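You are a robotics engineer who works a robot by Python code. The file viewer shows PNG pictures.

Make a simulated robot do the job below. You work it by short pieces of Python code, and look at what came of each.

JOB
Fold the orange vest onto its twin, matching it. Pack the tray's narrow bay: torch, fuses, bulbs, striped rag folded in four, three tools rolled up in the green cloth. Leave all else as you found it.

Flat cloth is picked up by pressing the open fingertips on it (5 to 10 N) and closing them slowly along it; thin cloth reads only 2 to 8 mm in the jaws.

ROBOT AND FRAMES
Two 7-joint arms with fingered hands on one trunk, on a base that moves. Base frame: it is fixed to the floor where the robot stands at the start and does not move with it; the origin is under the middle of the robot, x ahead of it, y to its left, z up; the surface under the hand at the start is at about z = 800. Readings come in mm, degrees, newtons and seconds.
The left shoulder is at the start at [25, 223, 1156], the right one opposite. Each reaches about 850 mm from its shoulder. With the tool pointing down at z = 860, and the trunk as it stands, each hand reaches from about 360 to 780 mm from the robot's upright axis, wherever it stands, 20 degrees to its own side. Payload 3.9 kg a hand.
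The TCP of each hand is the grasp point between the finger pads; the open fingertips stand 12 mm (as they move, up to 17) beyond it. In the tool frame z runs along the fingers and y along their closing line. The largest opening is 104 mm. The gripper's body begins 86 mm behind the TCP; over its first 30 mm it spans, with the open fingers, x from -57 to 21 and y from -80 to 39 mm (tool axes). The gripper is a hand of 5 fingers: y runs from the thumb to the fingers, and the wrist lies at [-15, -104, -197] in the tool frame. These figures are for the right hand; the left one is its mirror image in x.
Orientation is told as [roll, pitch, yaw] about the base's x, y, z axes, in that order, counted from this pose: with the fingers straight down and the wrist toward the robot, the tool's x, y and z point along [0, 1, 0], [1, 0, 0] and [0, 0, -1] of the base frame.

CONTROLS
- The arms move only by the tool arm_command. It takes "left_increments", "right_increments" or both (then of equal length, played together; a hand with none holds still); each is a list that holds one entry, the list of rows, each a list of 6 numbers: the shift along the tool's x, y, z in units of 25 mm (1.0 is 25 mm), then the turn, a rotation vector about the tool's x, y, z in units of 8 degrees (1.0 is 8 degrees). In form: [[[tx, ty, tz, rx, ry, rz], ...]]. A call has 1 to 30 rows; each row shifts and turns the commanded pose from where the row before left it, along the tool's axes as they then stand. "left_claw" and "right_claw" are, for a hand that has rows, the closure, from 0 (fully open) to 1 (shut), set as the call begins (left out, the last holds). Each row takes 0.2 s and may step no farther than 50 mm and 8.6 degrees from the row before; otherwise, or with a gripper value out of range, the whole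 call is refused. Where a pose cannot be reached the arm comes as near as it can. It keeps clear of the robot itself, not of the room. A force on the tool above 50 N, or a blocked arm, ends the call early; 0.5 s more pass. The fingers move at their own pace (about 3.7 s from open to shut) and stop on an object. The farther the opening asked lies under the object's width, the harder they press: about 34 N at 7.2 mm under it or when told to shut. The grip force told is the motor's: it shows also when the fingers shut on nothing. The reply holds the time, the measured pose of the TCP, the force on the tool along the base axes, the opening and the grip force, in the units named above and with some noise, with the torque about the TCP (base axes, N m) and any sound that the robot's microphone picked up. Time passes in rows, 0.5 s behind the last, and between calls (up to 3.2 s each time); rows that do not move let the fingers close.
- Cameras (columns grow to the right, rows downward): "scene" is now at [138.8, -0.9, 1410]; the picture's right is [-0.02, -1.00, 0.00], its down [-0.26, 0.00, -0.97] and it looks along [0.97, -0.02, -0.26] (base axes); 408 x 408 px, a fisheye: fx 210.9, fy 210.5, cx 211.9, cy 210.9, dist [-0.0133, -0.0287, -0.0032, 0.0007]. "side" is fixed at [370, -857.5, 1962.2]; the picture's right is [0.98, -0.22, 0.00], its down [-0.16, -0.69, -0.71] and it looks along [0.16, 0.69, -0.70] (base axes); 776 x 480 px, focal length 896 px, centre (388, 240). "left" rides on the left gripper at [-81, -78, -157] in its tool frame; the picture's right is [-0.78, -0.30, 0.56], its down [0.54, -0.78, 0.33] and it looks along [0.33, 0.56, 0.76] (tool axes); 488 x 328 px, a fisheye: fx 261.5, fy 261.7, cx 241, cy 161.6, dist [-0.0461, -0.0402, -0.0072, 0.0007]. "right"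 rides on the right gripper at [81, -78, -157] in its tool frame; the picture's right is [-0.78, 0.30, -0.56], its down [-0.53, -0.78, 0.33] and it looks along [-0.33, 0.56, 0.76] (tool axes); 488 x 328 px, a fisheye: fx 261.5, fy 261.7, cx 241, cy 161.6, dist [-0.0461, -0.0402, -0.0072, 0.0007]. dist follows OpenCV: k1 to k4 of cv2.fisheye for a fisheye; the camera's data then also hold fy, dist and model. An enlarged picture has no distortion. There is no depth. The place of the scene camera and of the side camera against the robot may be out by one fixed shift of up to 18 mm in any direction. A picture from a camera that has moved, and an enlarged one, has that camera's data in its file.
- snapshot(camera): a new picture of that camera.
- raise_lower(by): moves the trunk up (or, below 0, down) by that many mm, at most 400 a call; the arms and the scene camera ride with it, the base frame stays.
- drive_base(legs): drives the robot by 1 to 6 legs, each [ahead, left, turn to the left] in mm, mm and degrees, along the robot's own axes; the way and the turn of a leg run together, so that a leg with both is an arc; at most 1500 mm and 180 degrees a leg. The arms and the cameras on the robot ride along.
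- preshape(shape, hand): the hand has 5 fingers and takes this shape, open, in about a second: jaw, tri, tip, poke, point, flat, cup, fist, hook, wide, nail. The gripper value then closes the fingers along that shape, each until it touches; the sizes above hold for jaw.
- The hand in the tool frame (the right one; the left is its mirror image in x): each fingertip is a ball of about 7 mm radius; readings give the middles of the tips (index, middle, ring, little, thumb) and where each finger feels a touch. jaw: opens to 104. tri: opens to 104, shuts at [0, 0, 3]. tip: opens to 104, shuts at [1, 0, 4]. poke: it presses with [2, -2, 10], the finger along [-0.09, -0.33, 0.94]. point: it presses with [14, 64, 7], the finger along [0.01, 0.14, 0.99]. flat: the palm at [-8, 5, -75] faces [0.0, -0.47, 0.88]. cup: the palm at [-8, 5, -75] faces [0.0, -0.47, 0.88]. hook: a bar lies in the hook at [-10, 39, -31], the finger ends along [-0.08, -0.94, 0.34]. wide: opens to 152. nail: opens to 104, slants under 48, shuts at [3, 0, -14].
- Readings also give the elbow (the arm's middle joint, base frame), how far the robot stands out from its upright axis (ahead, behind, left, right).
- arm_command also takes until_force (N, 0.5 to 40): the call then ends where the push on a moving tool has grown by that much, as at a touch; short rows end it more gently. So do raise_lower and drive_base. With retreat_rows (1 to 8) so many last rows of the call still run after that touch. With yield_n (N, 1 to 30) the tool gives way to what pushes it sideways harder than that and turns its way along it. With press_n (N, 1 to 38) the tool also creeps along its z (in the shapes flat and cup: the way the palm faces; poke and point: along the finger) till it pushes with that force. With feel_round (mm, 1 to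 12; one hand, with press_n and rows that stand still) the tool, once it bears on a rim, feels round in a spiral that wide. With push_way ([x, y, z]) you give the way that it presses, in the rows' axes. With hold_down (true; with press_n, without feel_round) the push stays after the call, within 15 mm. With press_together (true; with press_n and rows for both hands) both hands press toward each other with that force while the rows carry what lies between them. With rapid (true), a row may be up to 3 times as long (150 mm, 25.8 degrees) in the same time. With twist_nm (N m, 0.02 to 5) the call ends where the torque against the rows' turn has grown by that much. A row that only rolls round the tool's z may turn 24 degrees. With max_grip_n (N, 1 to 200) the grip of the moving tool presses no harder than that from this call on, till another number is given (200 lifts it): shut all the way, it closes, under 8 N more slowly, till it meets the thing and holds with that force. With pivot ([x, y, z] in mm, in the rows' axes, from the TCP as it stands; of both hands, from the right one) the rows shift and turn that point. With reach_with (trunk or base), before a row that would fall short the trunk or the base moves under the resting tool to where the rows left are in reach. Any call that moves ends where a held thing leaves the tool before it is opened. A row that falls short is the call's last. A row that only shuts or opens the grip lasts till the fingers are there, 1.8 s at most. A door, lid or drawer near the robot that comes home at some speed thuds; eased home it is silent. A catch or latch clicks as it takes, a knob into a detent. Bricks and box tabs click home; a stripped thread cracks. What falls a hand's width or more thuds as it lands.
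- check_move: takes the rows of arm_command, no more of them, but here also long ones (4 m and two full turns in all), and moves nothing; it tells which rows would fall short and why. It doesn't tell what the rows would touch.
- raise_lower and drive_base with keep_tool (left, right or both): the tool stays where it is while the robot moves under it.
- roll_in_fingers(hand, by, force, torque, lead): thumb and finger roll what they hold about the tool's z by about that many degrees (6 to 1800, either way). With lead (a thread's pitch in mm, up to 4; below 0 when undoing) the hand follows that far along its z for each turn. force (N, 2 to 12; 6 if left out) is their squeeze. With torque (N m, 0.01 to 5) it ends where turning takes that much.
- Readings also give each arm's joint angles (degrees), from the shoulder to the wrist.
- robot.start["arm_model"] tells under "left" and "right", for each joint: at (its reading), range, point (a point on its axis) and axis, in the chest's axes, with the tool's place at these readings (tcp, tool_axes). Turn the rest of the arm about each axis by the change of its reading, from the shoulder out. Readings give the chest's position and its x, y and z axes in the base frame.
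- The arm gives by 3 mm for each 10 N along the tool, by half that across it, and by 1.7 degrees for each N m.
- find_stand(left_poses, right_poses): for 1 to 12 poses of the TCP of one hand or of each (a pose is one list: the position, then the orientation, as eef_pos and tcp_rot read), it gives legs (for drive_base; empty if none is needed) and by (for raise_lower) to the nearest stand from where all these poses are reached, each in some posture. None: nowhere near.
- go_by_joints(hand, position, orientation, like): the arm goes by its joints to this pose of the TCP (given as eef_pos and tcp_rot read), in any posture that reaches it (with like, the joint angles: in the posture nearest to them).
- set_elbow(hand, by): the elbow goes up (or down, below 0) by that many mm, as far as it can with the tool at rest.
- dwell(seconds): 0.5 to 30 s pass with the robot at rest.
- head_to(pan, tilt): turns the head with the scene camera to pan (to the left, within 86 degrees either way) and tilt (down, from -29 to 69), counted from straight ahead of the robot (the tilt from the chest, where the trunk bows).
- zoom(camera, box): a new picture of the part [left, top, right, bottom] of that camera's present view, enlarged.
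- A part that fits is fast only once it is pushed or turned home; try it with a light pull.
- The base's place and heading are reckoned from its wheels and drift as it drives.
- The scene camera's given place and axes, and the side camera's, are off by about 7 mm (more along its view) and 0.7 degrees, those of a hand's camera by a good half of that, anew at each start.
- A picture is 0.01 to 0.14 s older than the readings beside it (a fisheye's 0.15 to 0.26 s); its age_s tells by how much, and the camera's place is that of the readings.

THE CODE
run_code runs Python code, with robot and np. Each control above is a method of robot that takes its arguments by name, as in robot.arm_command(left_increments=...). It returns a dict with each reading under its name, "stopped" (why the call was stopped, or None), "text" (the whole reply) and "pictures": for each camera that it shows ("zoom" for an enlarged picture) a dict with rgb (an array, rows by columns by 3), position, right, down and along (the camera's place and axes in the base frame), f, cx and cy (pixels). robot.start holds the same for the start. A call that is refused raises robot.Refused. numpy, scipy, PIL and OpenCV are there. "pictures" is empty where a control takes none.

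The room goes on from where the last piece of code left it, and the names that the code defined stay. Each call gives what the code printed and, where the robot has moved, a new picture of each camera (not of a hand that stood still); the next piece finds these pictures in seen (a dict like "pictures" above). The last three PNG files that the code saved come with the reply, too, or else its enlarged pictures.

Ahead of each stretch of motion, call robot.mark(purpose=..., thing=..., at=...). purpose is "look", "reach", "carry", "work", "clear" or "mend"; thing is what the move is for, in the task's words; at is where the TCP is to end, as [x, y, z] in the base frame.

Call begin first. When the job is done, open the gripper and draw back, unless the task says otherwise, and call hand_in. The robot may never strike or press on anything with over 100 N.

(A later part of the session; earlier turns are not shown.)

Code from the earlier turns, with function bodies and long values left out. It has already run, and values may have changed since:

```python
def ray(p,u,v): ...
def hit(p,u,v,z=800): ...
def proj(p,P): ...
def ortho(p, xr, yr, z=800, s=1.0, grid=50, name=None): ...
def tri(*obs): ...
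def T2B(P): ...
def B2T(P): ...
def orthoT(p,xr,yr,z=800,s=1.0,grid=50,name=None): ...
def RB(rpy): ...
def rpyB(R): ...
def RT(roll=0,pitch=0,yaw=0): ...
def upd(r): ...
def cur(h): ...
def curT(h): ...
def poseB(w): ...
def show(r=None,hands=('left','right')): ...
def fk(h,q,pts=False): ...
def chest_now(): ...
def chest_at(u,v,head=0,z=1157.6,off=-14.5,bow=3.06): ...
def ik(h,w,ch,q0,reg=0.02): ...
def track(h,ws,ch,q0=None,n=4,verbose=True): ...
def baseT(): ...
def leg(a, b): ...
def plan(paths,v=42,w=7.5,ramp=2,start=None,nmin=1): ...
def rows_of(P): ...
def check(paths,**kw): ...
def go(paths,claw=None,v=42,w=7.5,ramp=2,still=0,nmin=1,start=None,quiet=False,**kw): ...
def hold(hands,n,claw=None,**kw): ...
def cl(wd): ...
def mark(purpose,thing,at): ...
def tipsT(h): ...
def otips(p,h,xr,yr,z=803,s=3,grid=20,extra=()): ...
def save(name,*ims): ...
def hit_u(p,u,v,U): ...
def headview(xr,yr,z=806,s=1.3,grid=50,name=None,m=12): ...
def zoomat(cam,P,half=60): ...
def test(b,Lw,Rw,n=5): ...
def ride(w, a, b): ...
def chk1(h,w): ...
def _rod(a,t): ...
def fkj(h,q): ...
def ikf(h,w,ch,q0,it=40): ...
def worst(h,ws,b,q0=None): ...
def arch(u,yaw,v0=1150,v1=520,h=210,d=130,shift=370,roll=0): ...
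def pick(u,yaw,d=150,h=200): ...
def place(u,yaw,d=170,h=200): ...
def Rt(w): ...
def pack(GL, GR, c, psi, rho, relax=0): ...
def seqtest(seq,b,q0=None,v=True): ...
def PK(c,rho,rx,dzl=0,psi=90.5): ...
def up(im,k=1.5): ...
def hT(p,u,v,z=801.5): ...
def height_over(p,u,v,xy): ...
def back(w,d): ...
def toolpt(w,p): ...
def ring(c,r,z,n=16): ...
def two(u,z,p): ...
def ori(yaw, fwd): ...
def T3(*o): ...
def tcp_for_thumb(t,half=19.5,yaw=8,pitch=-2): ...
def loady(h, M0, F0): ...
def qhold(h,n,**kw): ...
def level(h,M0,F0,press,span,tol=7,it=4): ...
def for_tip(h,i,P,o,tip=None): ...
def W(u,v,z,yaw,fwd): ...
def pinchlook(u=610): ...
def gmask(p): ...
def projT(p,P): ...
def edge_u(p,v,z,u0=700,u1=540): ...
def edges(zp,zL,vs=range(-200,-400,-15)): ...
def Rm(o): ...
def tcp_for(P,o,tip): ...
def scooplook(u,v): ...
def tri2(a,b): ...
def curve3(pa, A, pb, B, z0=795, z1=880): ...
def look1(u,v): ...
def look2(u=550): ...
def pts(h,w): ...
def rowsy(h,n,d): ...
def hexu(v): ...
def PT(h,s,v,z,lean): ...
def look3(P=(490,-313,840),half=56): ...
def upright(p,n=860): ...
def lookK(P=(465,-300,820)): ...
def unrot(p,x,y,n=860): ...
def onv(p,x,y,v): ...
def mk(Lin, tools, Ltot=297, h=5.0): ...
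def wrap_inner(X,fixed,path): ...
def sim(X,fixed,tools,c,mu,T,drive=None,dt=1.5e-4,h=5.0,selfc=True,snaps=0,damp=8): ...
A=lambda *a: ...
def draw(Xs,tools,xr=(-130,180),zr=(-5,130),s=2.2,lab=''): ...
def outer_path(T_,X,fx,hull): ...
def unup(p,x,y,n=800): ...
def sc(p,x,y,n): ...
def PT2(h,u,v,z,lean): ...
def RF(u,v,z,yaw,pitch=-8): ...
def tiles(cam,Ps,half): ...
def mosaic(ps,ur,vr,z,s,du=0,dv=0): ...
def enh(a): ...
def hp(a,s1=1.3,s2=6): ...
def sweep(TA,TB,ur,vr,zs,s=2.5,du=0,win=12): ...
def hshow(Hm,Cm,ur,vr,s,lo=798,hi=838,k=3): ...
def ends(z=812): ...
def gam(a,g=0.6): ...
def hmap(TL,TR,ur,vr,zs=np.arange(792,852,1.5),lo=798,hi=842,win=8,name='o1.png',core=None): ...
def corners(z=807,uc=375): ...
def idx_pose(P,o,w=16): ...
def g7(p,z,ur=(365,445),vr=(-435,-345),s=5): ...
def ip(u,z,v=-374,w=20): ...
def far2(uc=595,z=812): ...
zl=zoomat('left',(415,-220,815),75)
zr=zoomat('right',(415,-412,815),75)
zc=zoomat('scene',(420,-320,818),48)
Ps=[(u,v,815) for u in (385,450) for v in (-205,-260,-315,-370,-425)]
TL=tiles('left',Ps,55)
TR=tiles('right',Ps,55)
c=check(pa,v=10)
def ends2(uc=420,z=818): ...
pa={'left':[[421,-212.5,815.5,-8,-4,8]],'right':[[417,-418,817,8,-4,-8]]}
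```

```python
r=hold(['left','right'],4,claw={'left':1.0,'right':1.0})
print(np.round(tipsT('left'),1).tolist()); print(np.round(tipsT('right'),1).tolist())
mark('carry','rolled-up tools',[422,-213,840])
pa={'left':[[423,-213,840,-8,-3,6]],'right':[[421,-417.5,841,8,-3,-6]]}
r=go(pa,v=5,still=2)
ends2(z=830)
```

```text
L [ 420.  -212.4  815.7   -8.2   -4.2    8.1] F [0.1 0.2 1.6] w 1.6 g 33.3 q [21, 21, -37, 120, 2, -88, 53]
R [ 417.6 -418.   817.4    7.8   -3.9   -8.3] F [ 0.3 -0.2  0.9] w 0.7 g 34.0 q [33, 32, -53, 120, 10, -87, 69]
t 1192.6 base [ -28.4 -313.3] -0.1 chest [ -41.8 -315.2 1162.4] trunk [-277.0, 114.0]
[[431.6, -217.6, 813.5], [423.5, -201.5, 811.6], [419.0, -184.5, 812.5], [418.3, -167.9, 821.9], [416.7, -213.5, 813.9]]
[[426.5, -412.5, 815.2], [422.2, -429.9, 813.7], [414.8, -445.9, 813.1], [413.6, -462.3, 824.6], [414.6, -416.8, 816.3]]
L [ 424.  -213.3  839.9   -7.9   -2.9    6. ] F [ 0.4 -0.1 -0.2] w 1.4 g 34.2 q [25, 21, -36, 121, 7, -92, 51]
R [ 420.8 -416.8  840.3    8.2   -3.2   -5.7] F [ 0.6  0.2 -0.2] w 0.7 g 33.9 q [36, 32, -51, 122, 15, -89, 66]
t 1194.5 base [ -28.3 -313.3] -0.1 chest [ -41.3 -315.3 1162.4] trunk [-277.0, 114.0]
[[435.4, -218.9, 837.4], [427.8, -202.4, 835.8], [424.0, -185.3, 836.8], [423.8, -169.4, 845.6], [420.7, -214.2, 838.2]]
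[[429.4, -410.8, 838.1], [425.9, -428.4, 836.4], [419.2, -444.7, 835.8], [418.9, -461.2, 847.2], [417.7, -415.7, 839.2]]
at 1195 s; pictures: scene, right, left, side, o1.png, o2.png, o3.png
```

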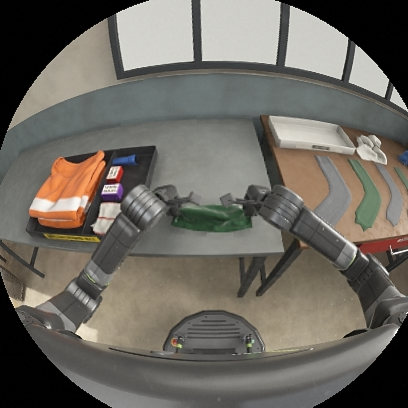

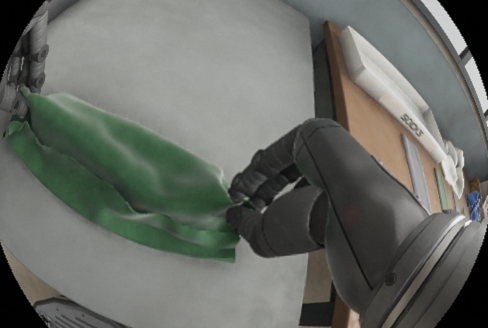

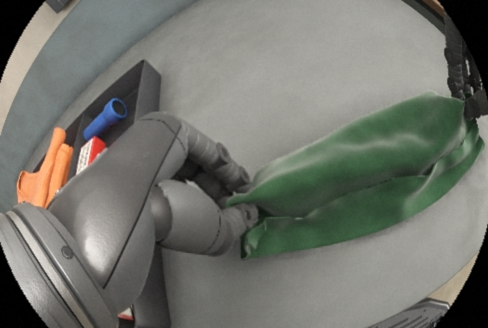

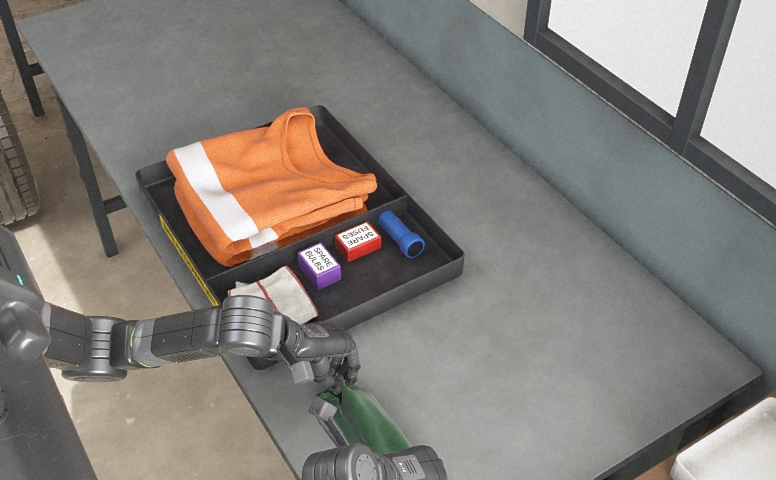

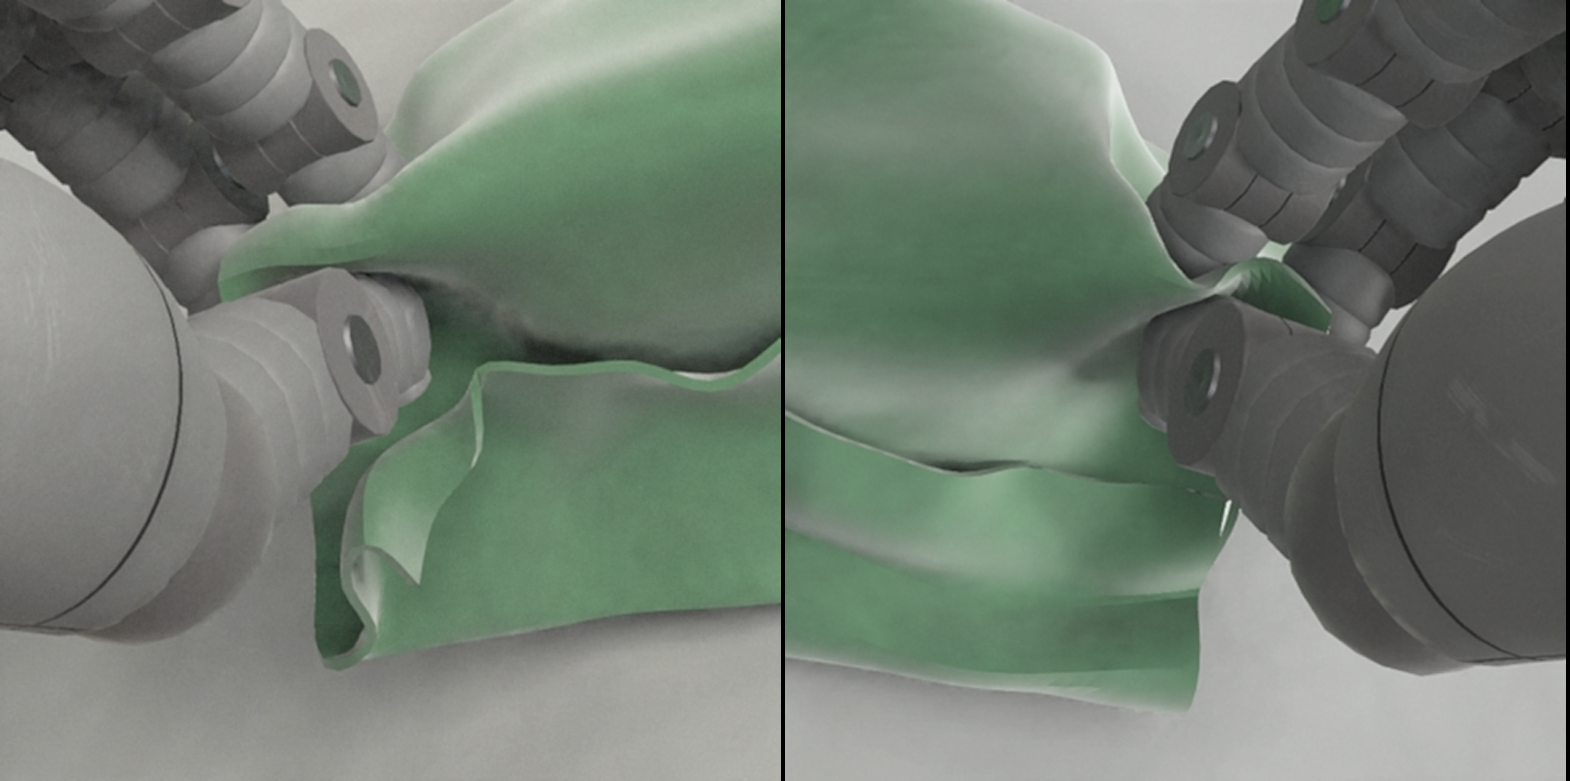

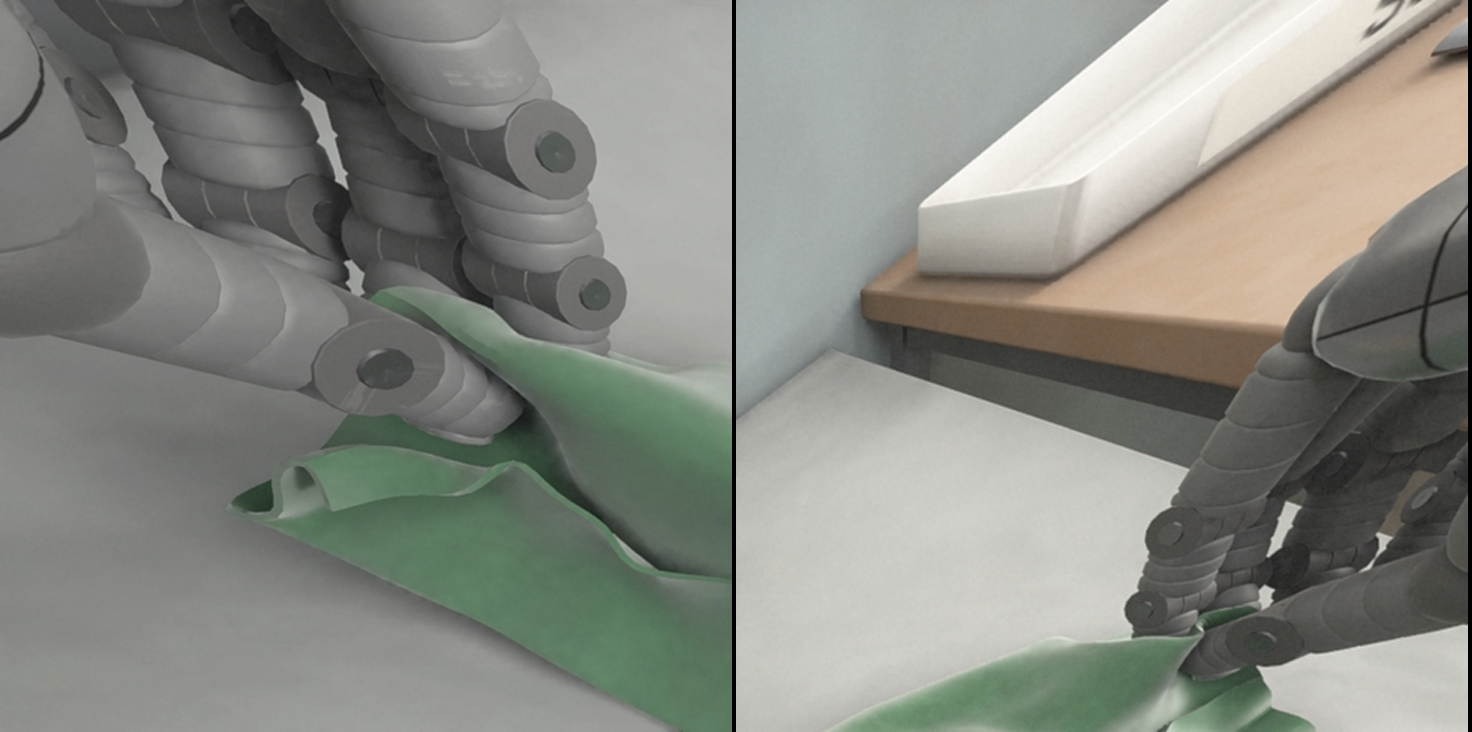

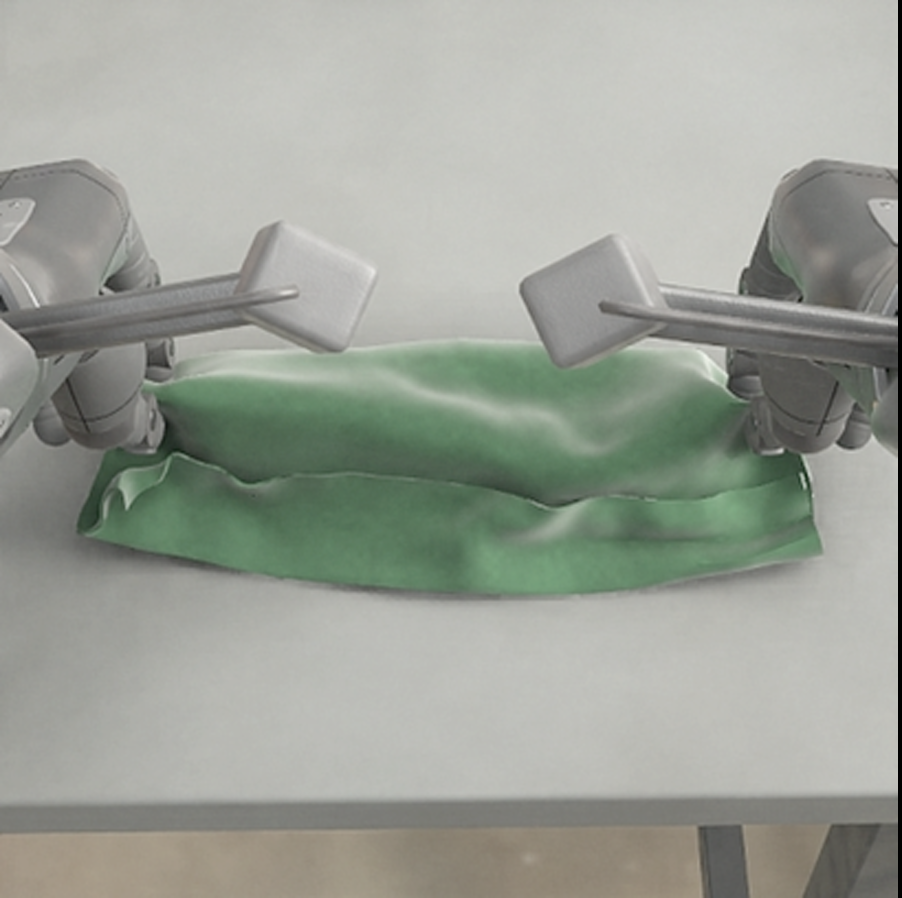

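```python
pa={'left':[[426,-213,860,-7,-3,4]],'right':[[424,-417,861,7,-3,-4]]}
r=go(pa,v=5,still=3)
ends2(z=845)
```

```text
L [ 425.9 -213.5  858.4   -6.7   -2.8    4. ] F [ 0.4 -0.3 -0.9] w 1.4 g 33.8 q [28, 21, -36, 122, 9, -95, 49]
R [ 424.6 -417.4  861.2    7.2   -2.6   -4.1] F [0.4 0.2 0.1] w 0.7 g 34.1 q [39, 32, -50, 122, 18, -92, 64]
t 1196.6 base [ -28.3 -313.3] -0.1 chest [ -41.  -315.3 1162.4] trunk [-277.0, 114.0]
[[437.1, -219.4, 855.8], [430.0, -202.7, 854.5], [426.8, -185.5, 855.9], [427.1, -169.7, 865.0], [422.5, -214.3, 856.7]]
[[433.0, -411.3, 858.8], [430.0, -429.0, 857.4], [423.7, -445.4, 857.2], [424.0, -461.8, 868.8], [421.4, -416.4, 860.1]]
at 1197 s; pictures: scene, right, left, side, o1.png, o2.png, o3.png
```

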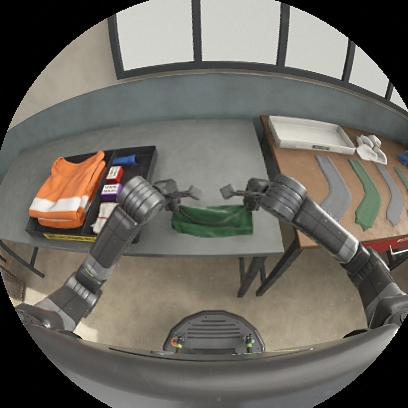

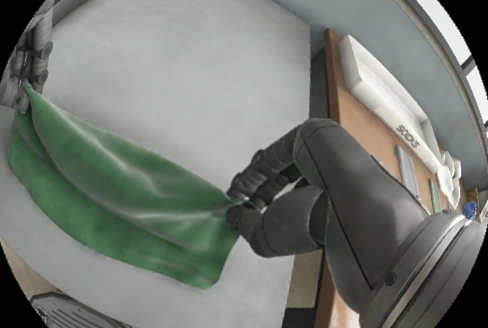

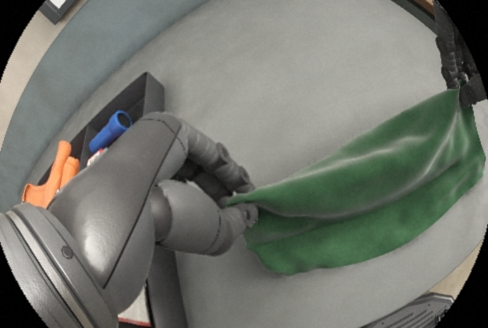

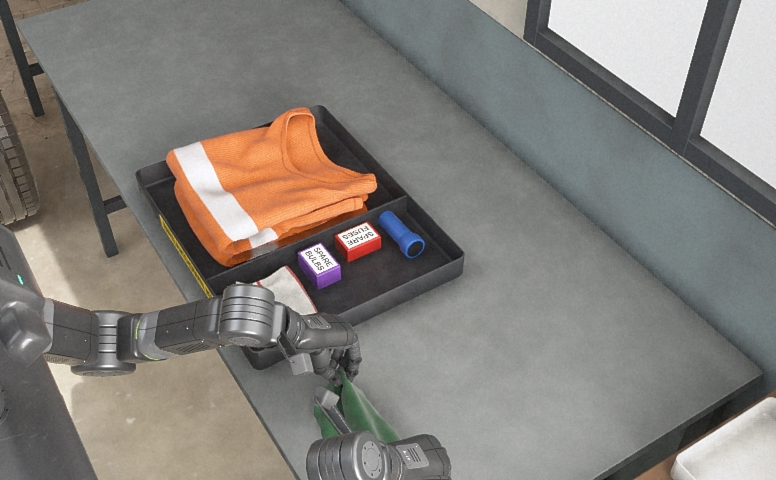

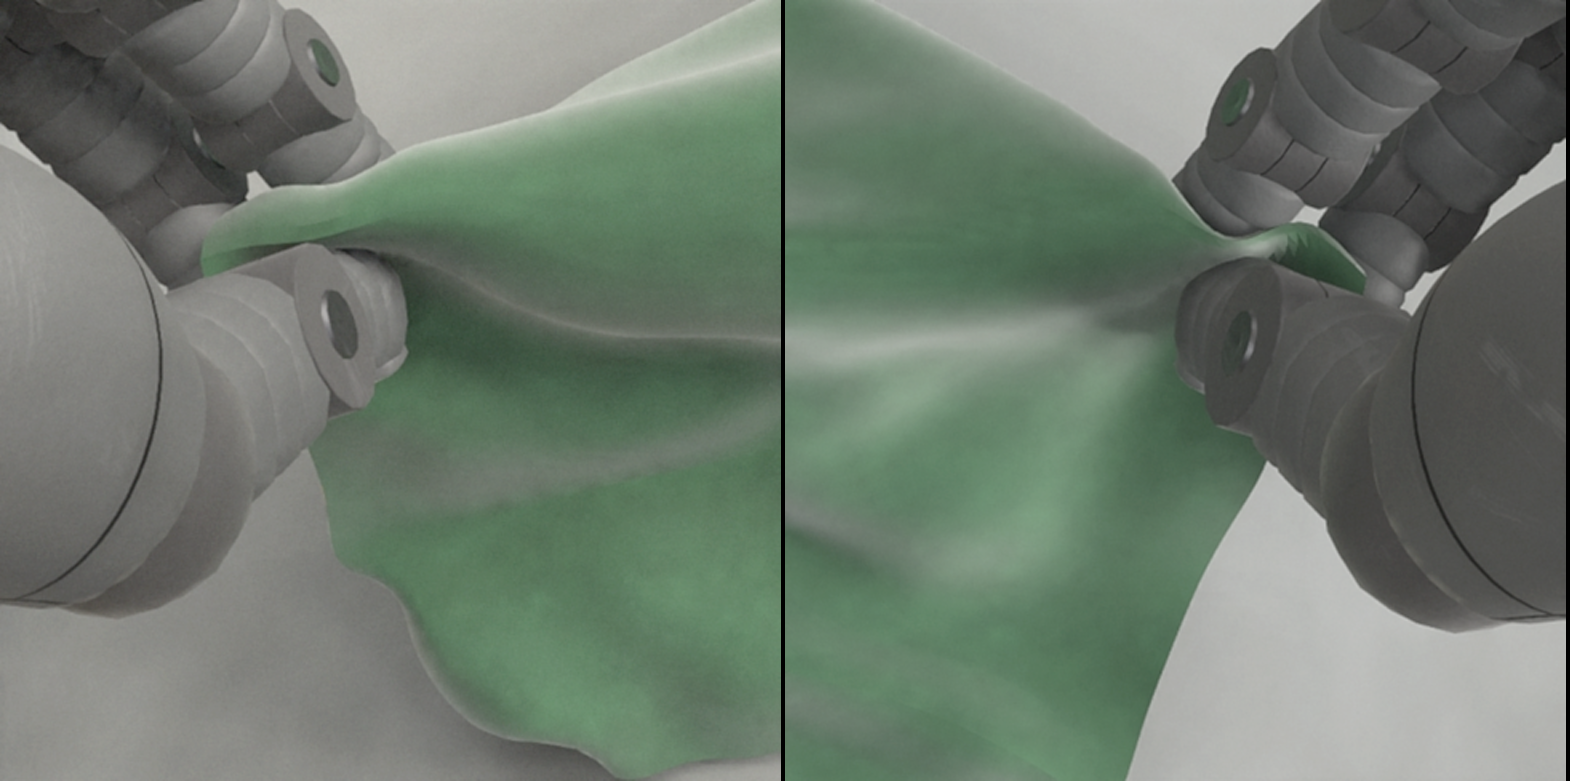

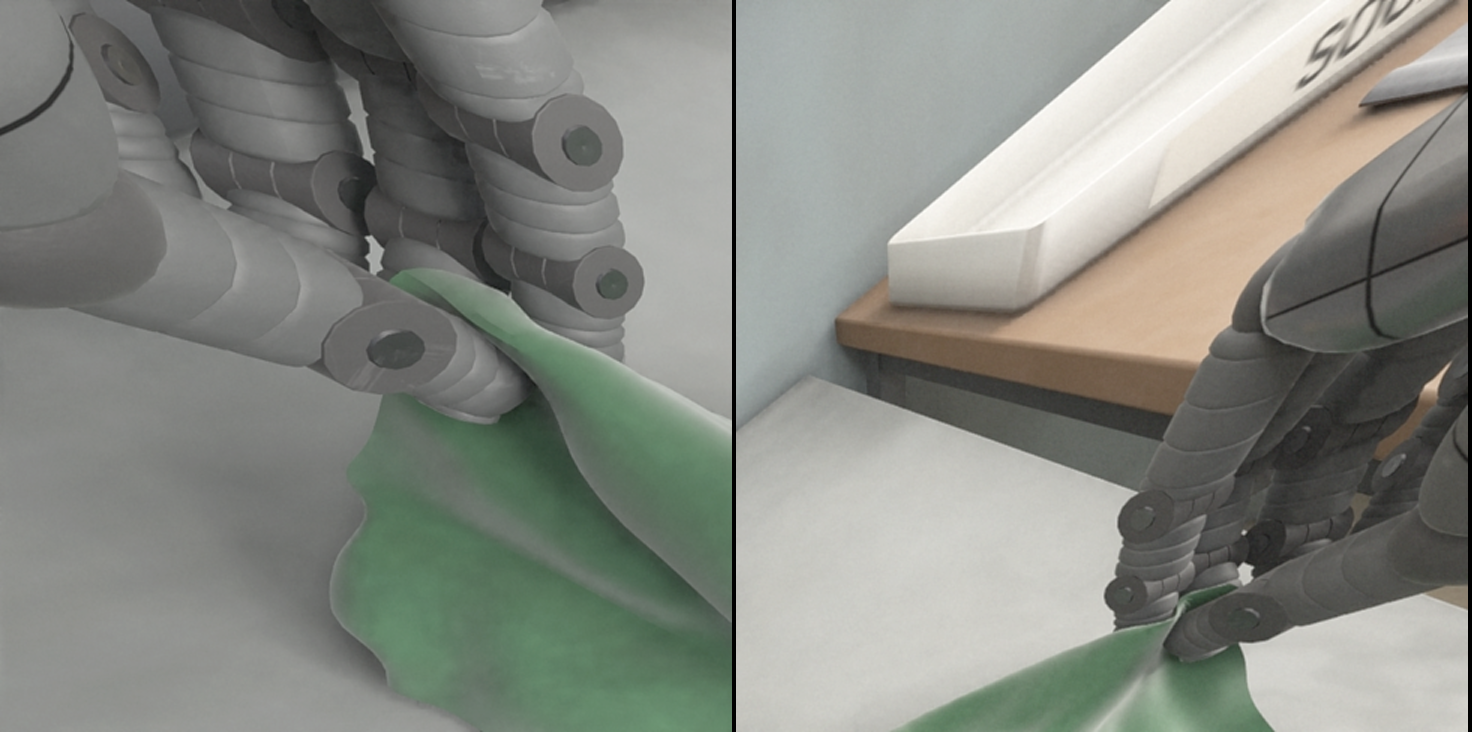

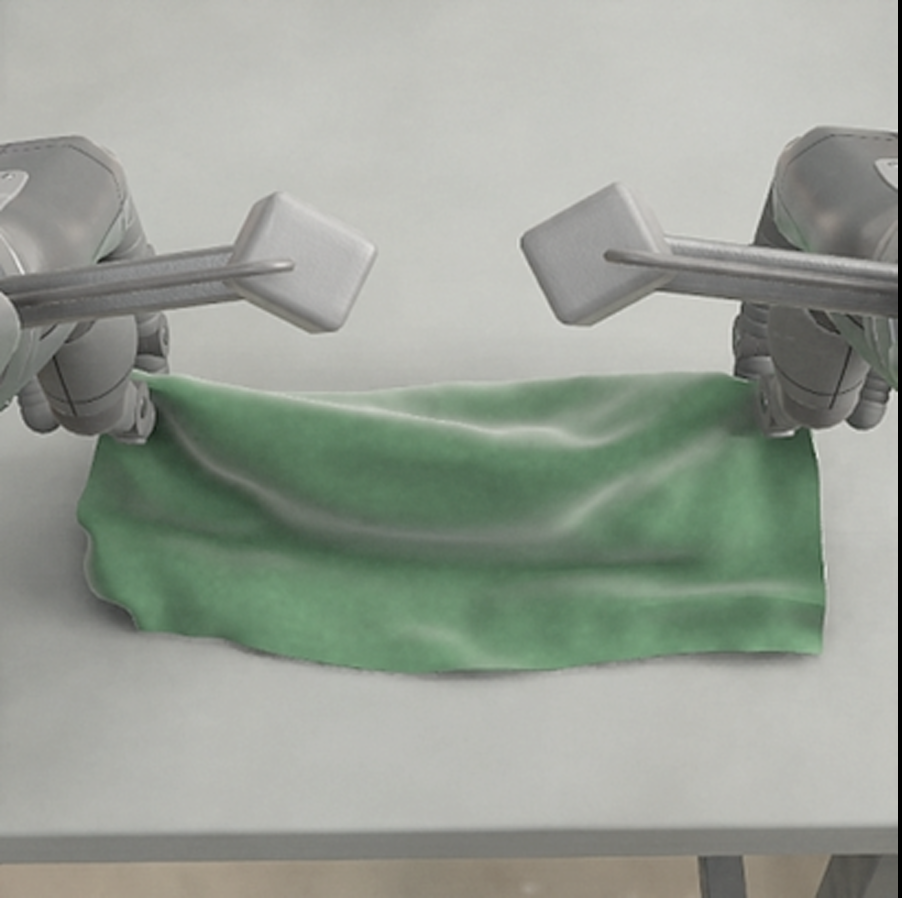

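```python
zc0=zoomat('scene',(425,-317,830),48)
r=go({'right':[[424,-417,872,7,-3,-4]]},v=4,still=3)
show(r)
zc=zoomat('scene',(425,-317,830),48)
save('o1.png',up(gam(zc0['rgb'],.7),2.1),up(gam(zc['rgb'],.7),2.1))
zs_=zoomat('side',(425,-330,820),60); save('o2.png',up(gam(zs_['rgb'],.7),1.4))
```

```text
R [ 423.9 -417.   872.1    6.7   -3.1   -4.1] F [ 0.4  0.4 -0.6] w 0.5 g 34.1 q [40, 31, -49, 123, 18, -94, 63]
t 1198.4 base [ -28.3 -313.3] -0.1 chest [ -41.  -315.3 1162.4] trunk [-277.0, 114.0]
L [ 425.9 -213.5  858.4   -6.8   -2.8    4. ] F [ 0.3 -0.5 -1. ] w 1.4 g 34.2 q [28, 21, -36, 122, 9, -95, 49]
R [ 423.9 -417.   872.1    6.7   -3.1   -4.1] F [ 0.4  0.4 -0.6] w 0.5 g 34.1 q [40, 31, -49, 123, 18, -94, 63]
t 1198.4 base [ -28.3 -313.3] -0.1 chest [ -41.  -315.3 1162.4] trunk [-277.0, 114.0]
at 1198 s; pictures: scene, right, side, o1.png, o2.png
```

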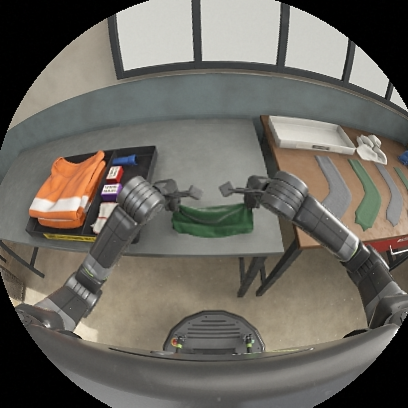

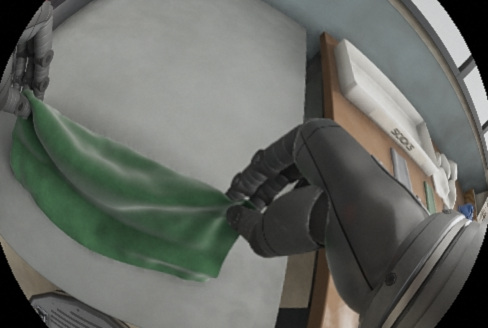

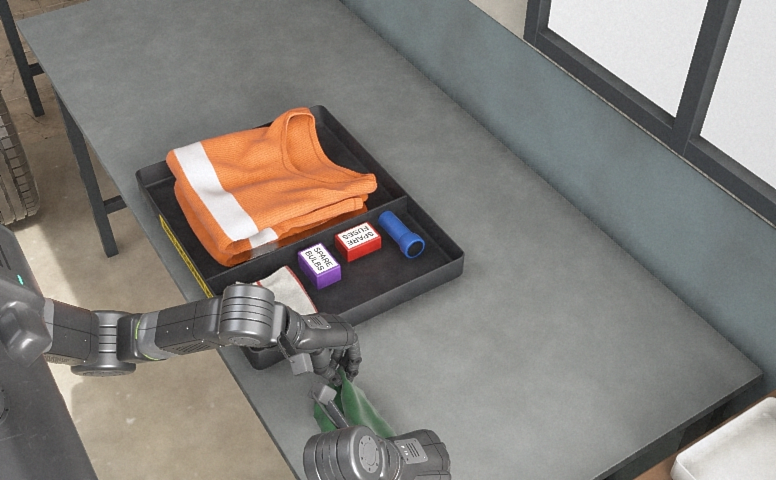

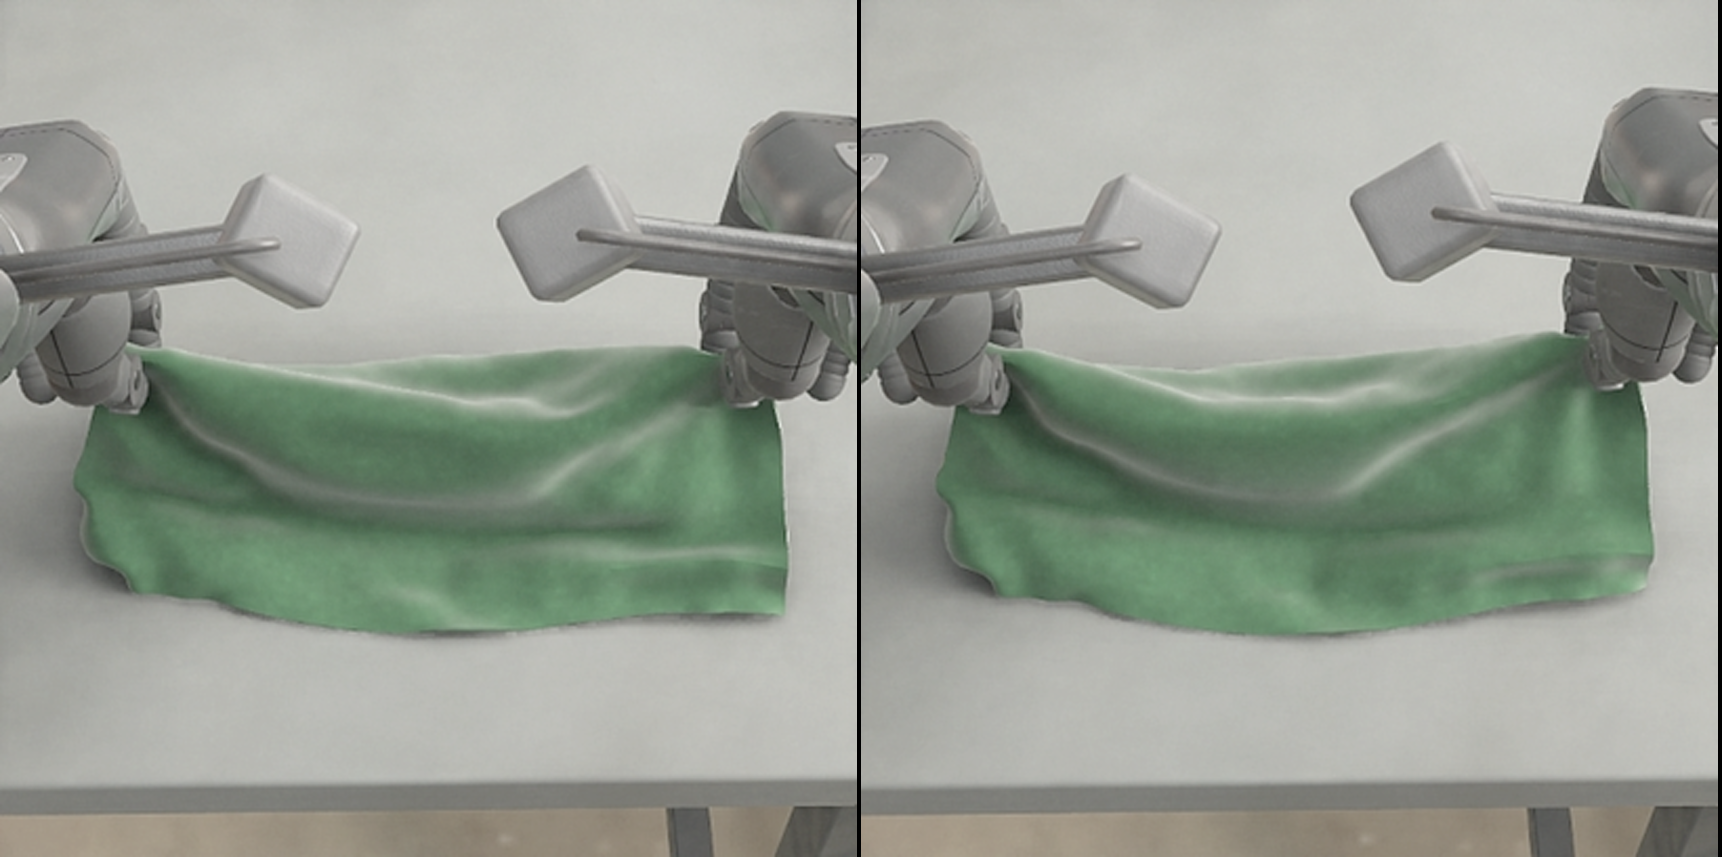

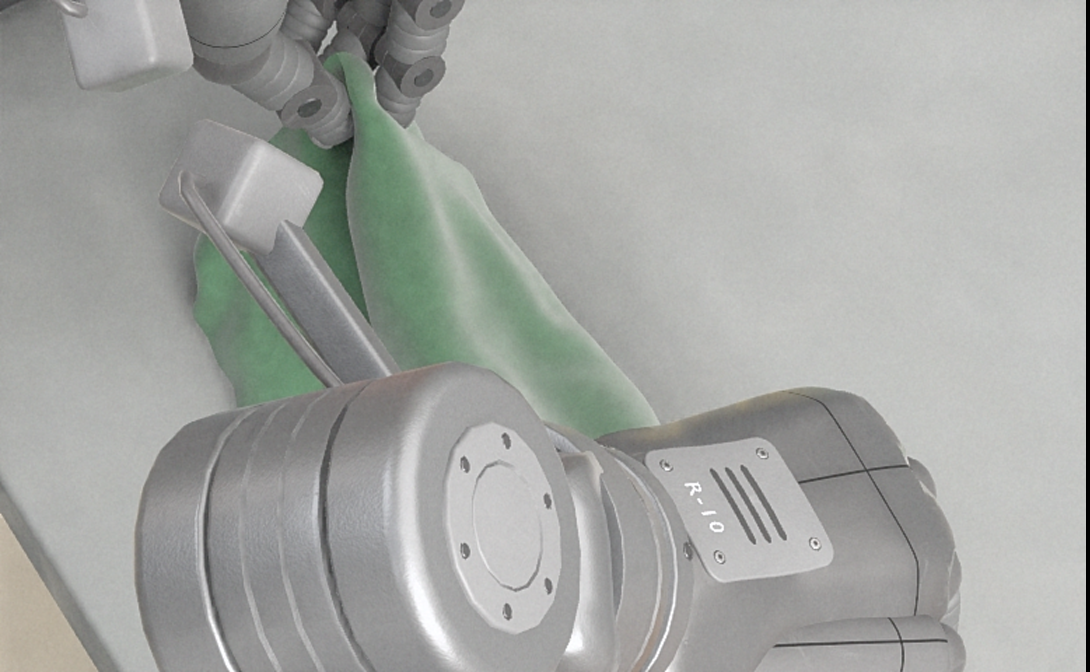

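```python
r=go({'left':[[426,-213.5,865,-7,-3,4]],'right':[[424,-417,882,7,-3,-4]]},v=4,still=4)
zc=zoomat('scene',(425,-317,830),48)
save('o1.png',up(gam(zc['rgb'],.7),2.1))
zs_=zoomat('side',(425,-330,820),60); save('o2.png',up(gam(zs_['rgb'],.7),1.4))
```

```text
L [ 426.  -213.3  865.1   -6.8   -2.8    4. ] F [ 0.2 -0.8 -1.2] w 1.4 g 33.9 q [28, 21, -36, 122, 10, -96, 48]
R [ 423.8 -416.5  882.     6.9   -3.1   -3.9] F [ 0.5  0.2 -0.3] w 0.5 g 34.6 q [41, 31, -49, 124, 20, -95, 64]
t 1200.3 base [ -28.3 -313.3] -0.1 chest [ -41.  -315.2 1163. ] trunk [-277.0, 114.0]
at 1200 s; pictures: scene, right, left, side, o1.png, o2.png
```

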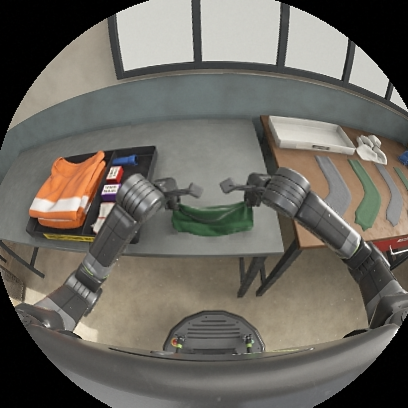

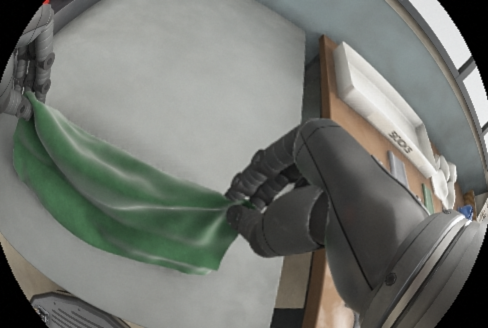

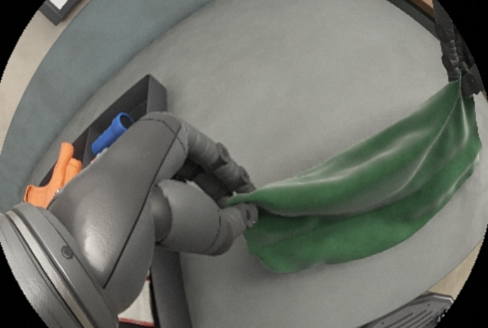

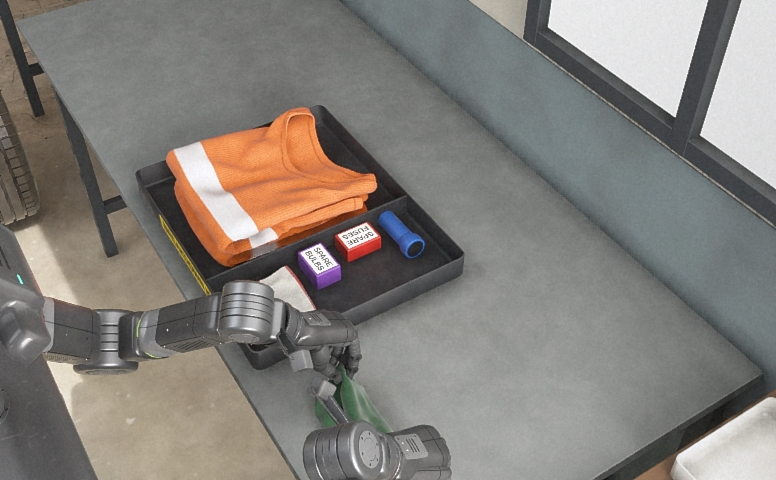

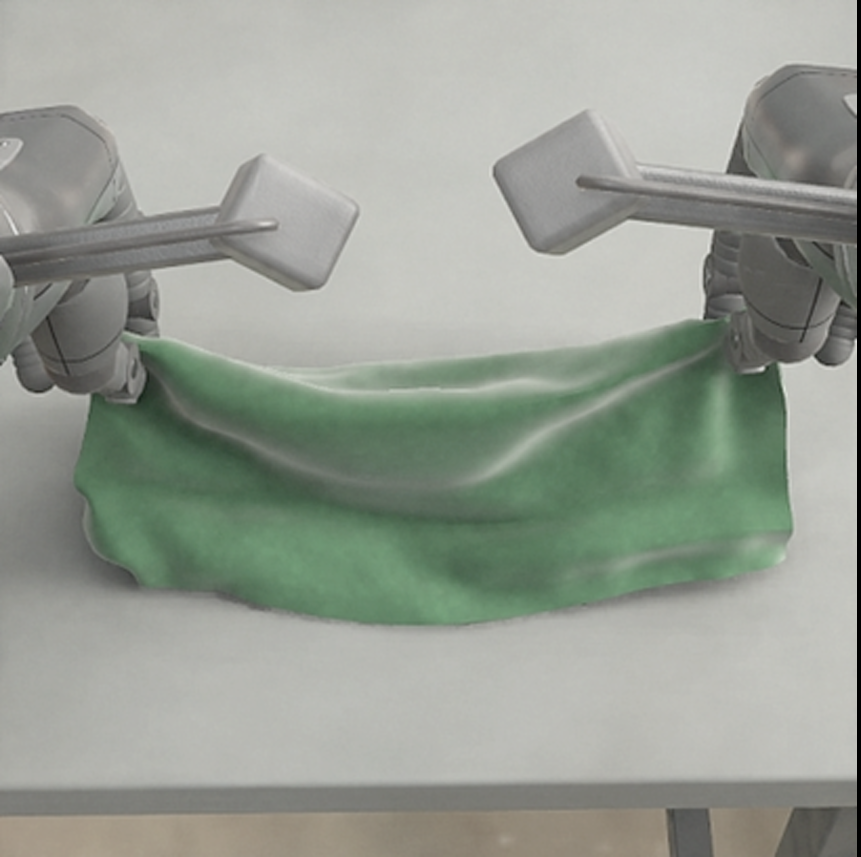

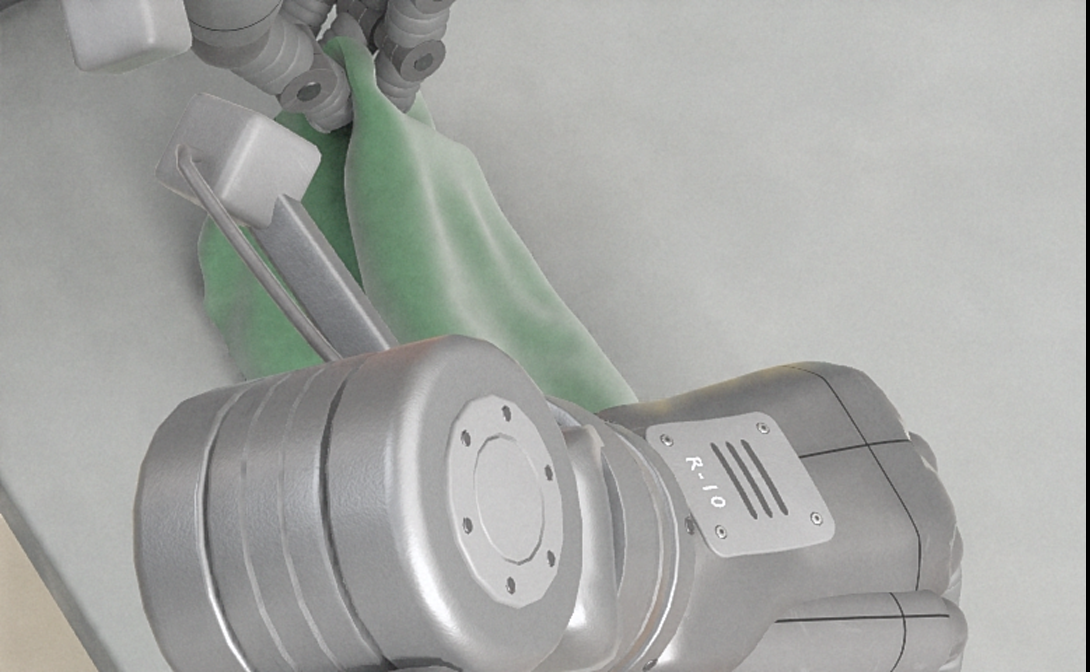

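```python
print(np.round(curT('left'),1),np.round(curT('right'),1),baseT())
ends2(420,850)
zs=zoomat('side',(420,-320,840),60)
save('o3.png',up(gam(zoomat('scene',(420,-317,840),52)['rgb'],.7),2.0),up(gam(zs['rgb'],.7),1.4))
```

```text
[ 426.  -213.3  865.1   -6.8   -2.8    4. ] [ 423.8 -416.5  882.     6.9   -3.1   -3.9] [ -28.3 -313.3   -0.1]
[[437.2, -219.3, 862.5], [430.2, -202.5, 861.2], [426.9, -185.3, 862.5], [427.3, -169.6, 871.6], [422.7, -214.1, 863.4]]
[[432.2, -410.4, 879.6], [429.3, -428.1, 878.4], [423.0, -444.6, 878.2], [423.3, -460.8, 889.9], [421.8, -416.5, 881.6]]
at 1200 s; pictures: o1.png, o2.png, o3.png
```

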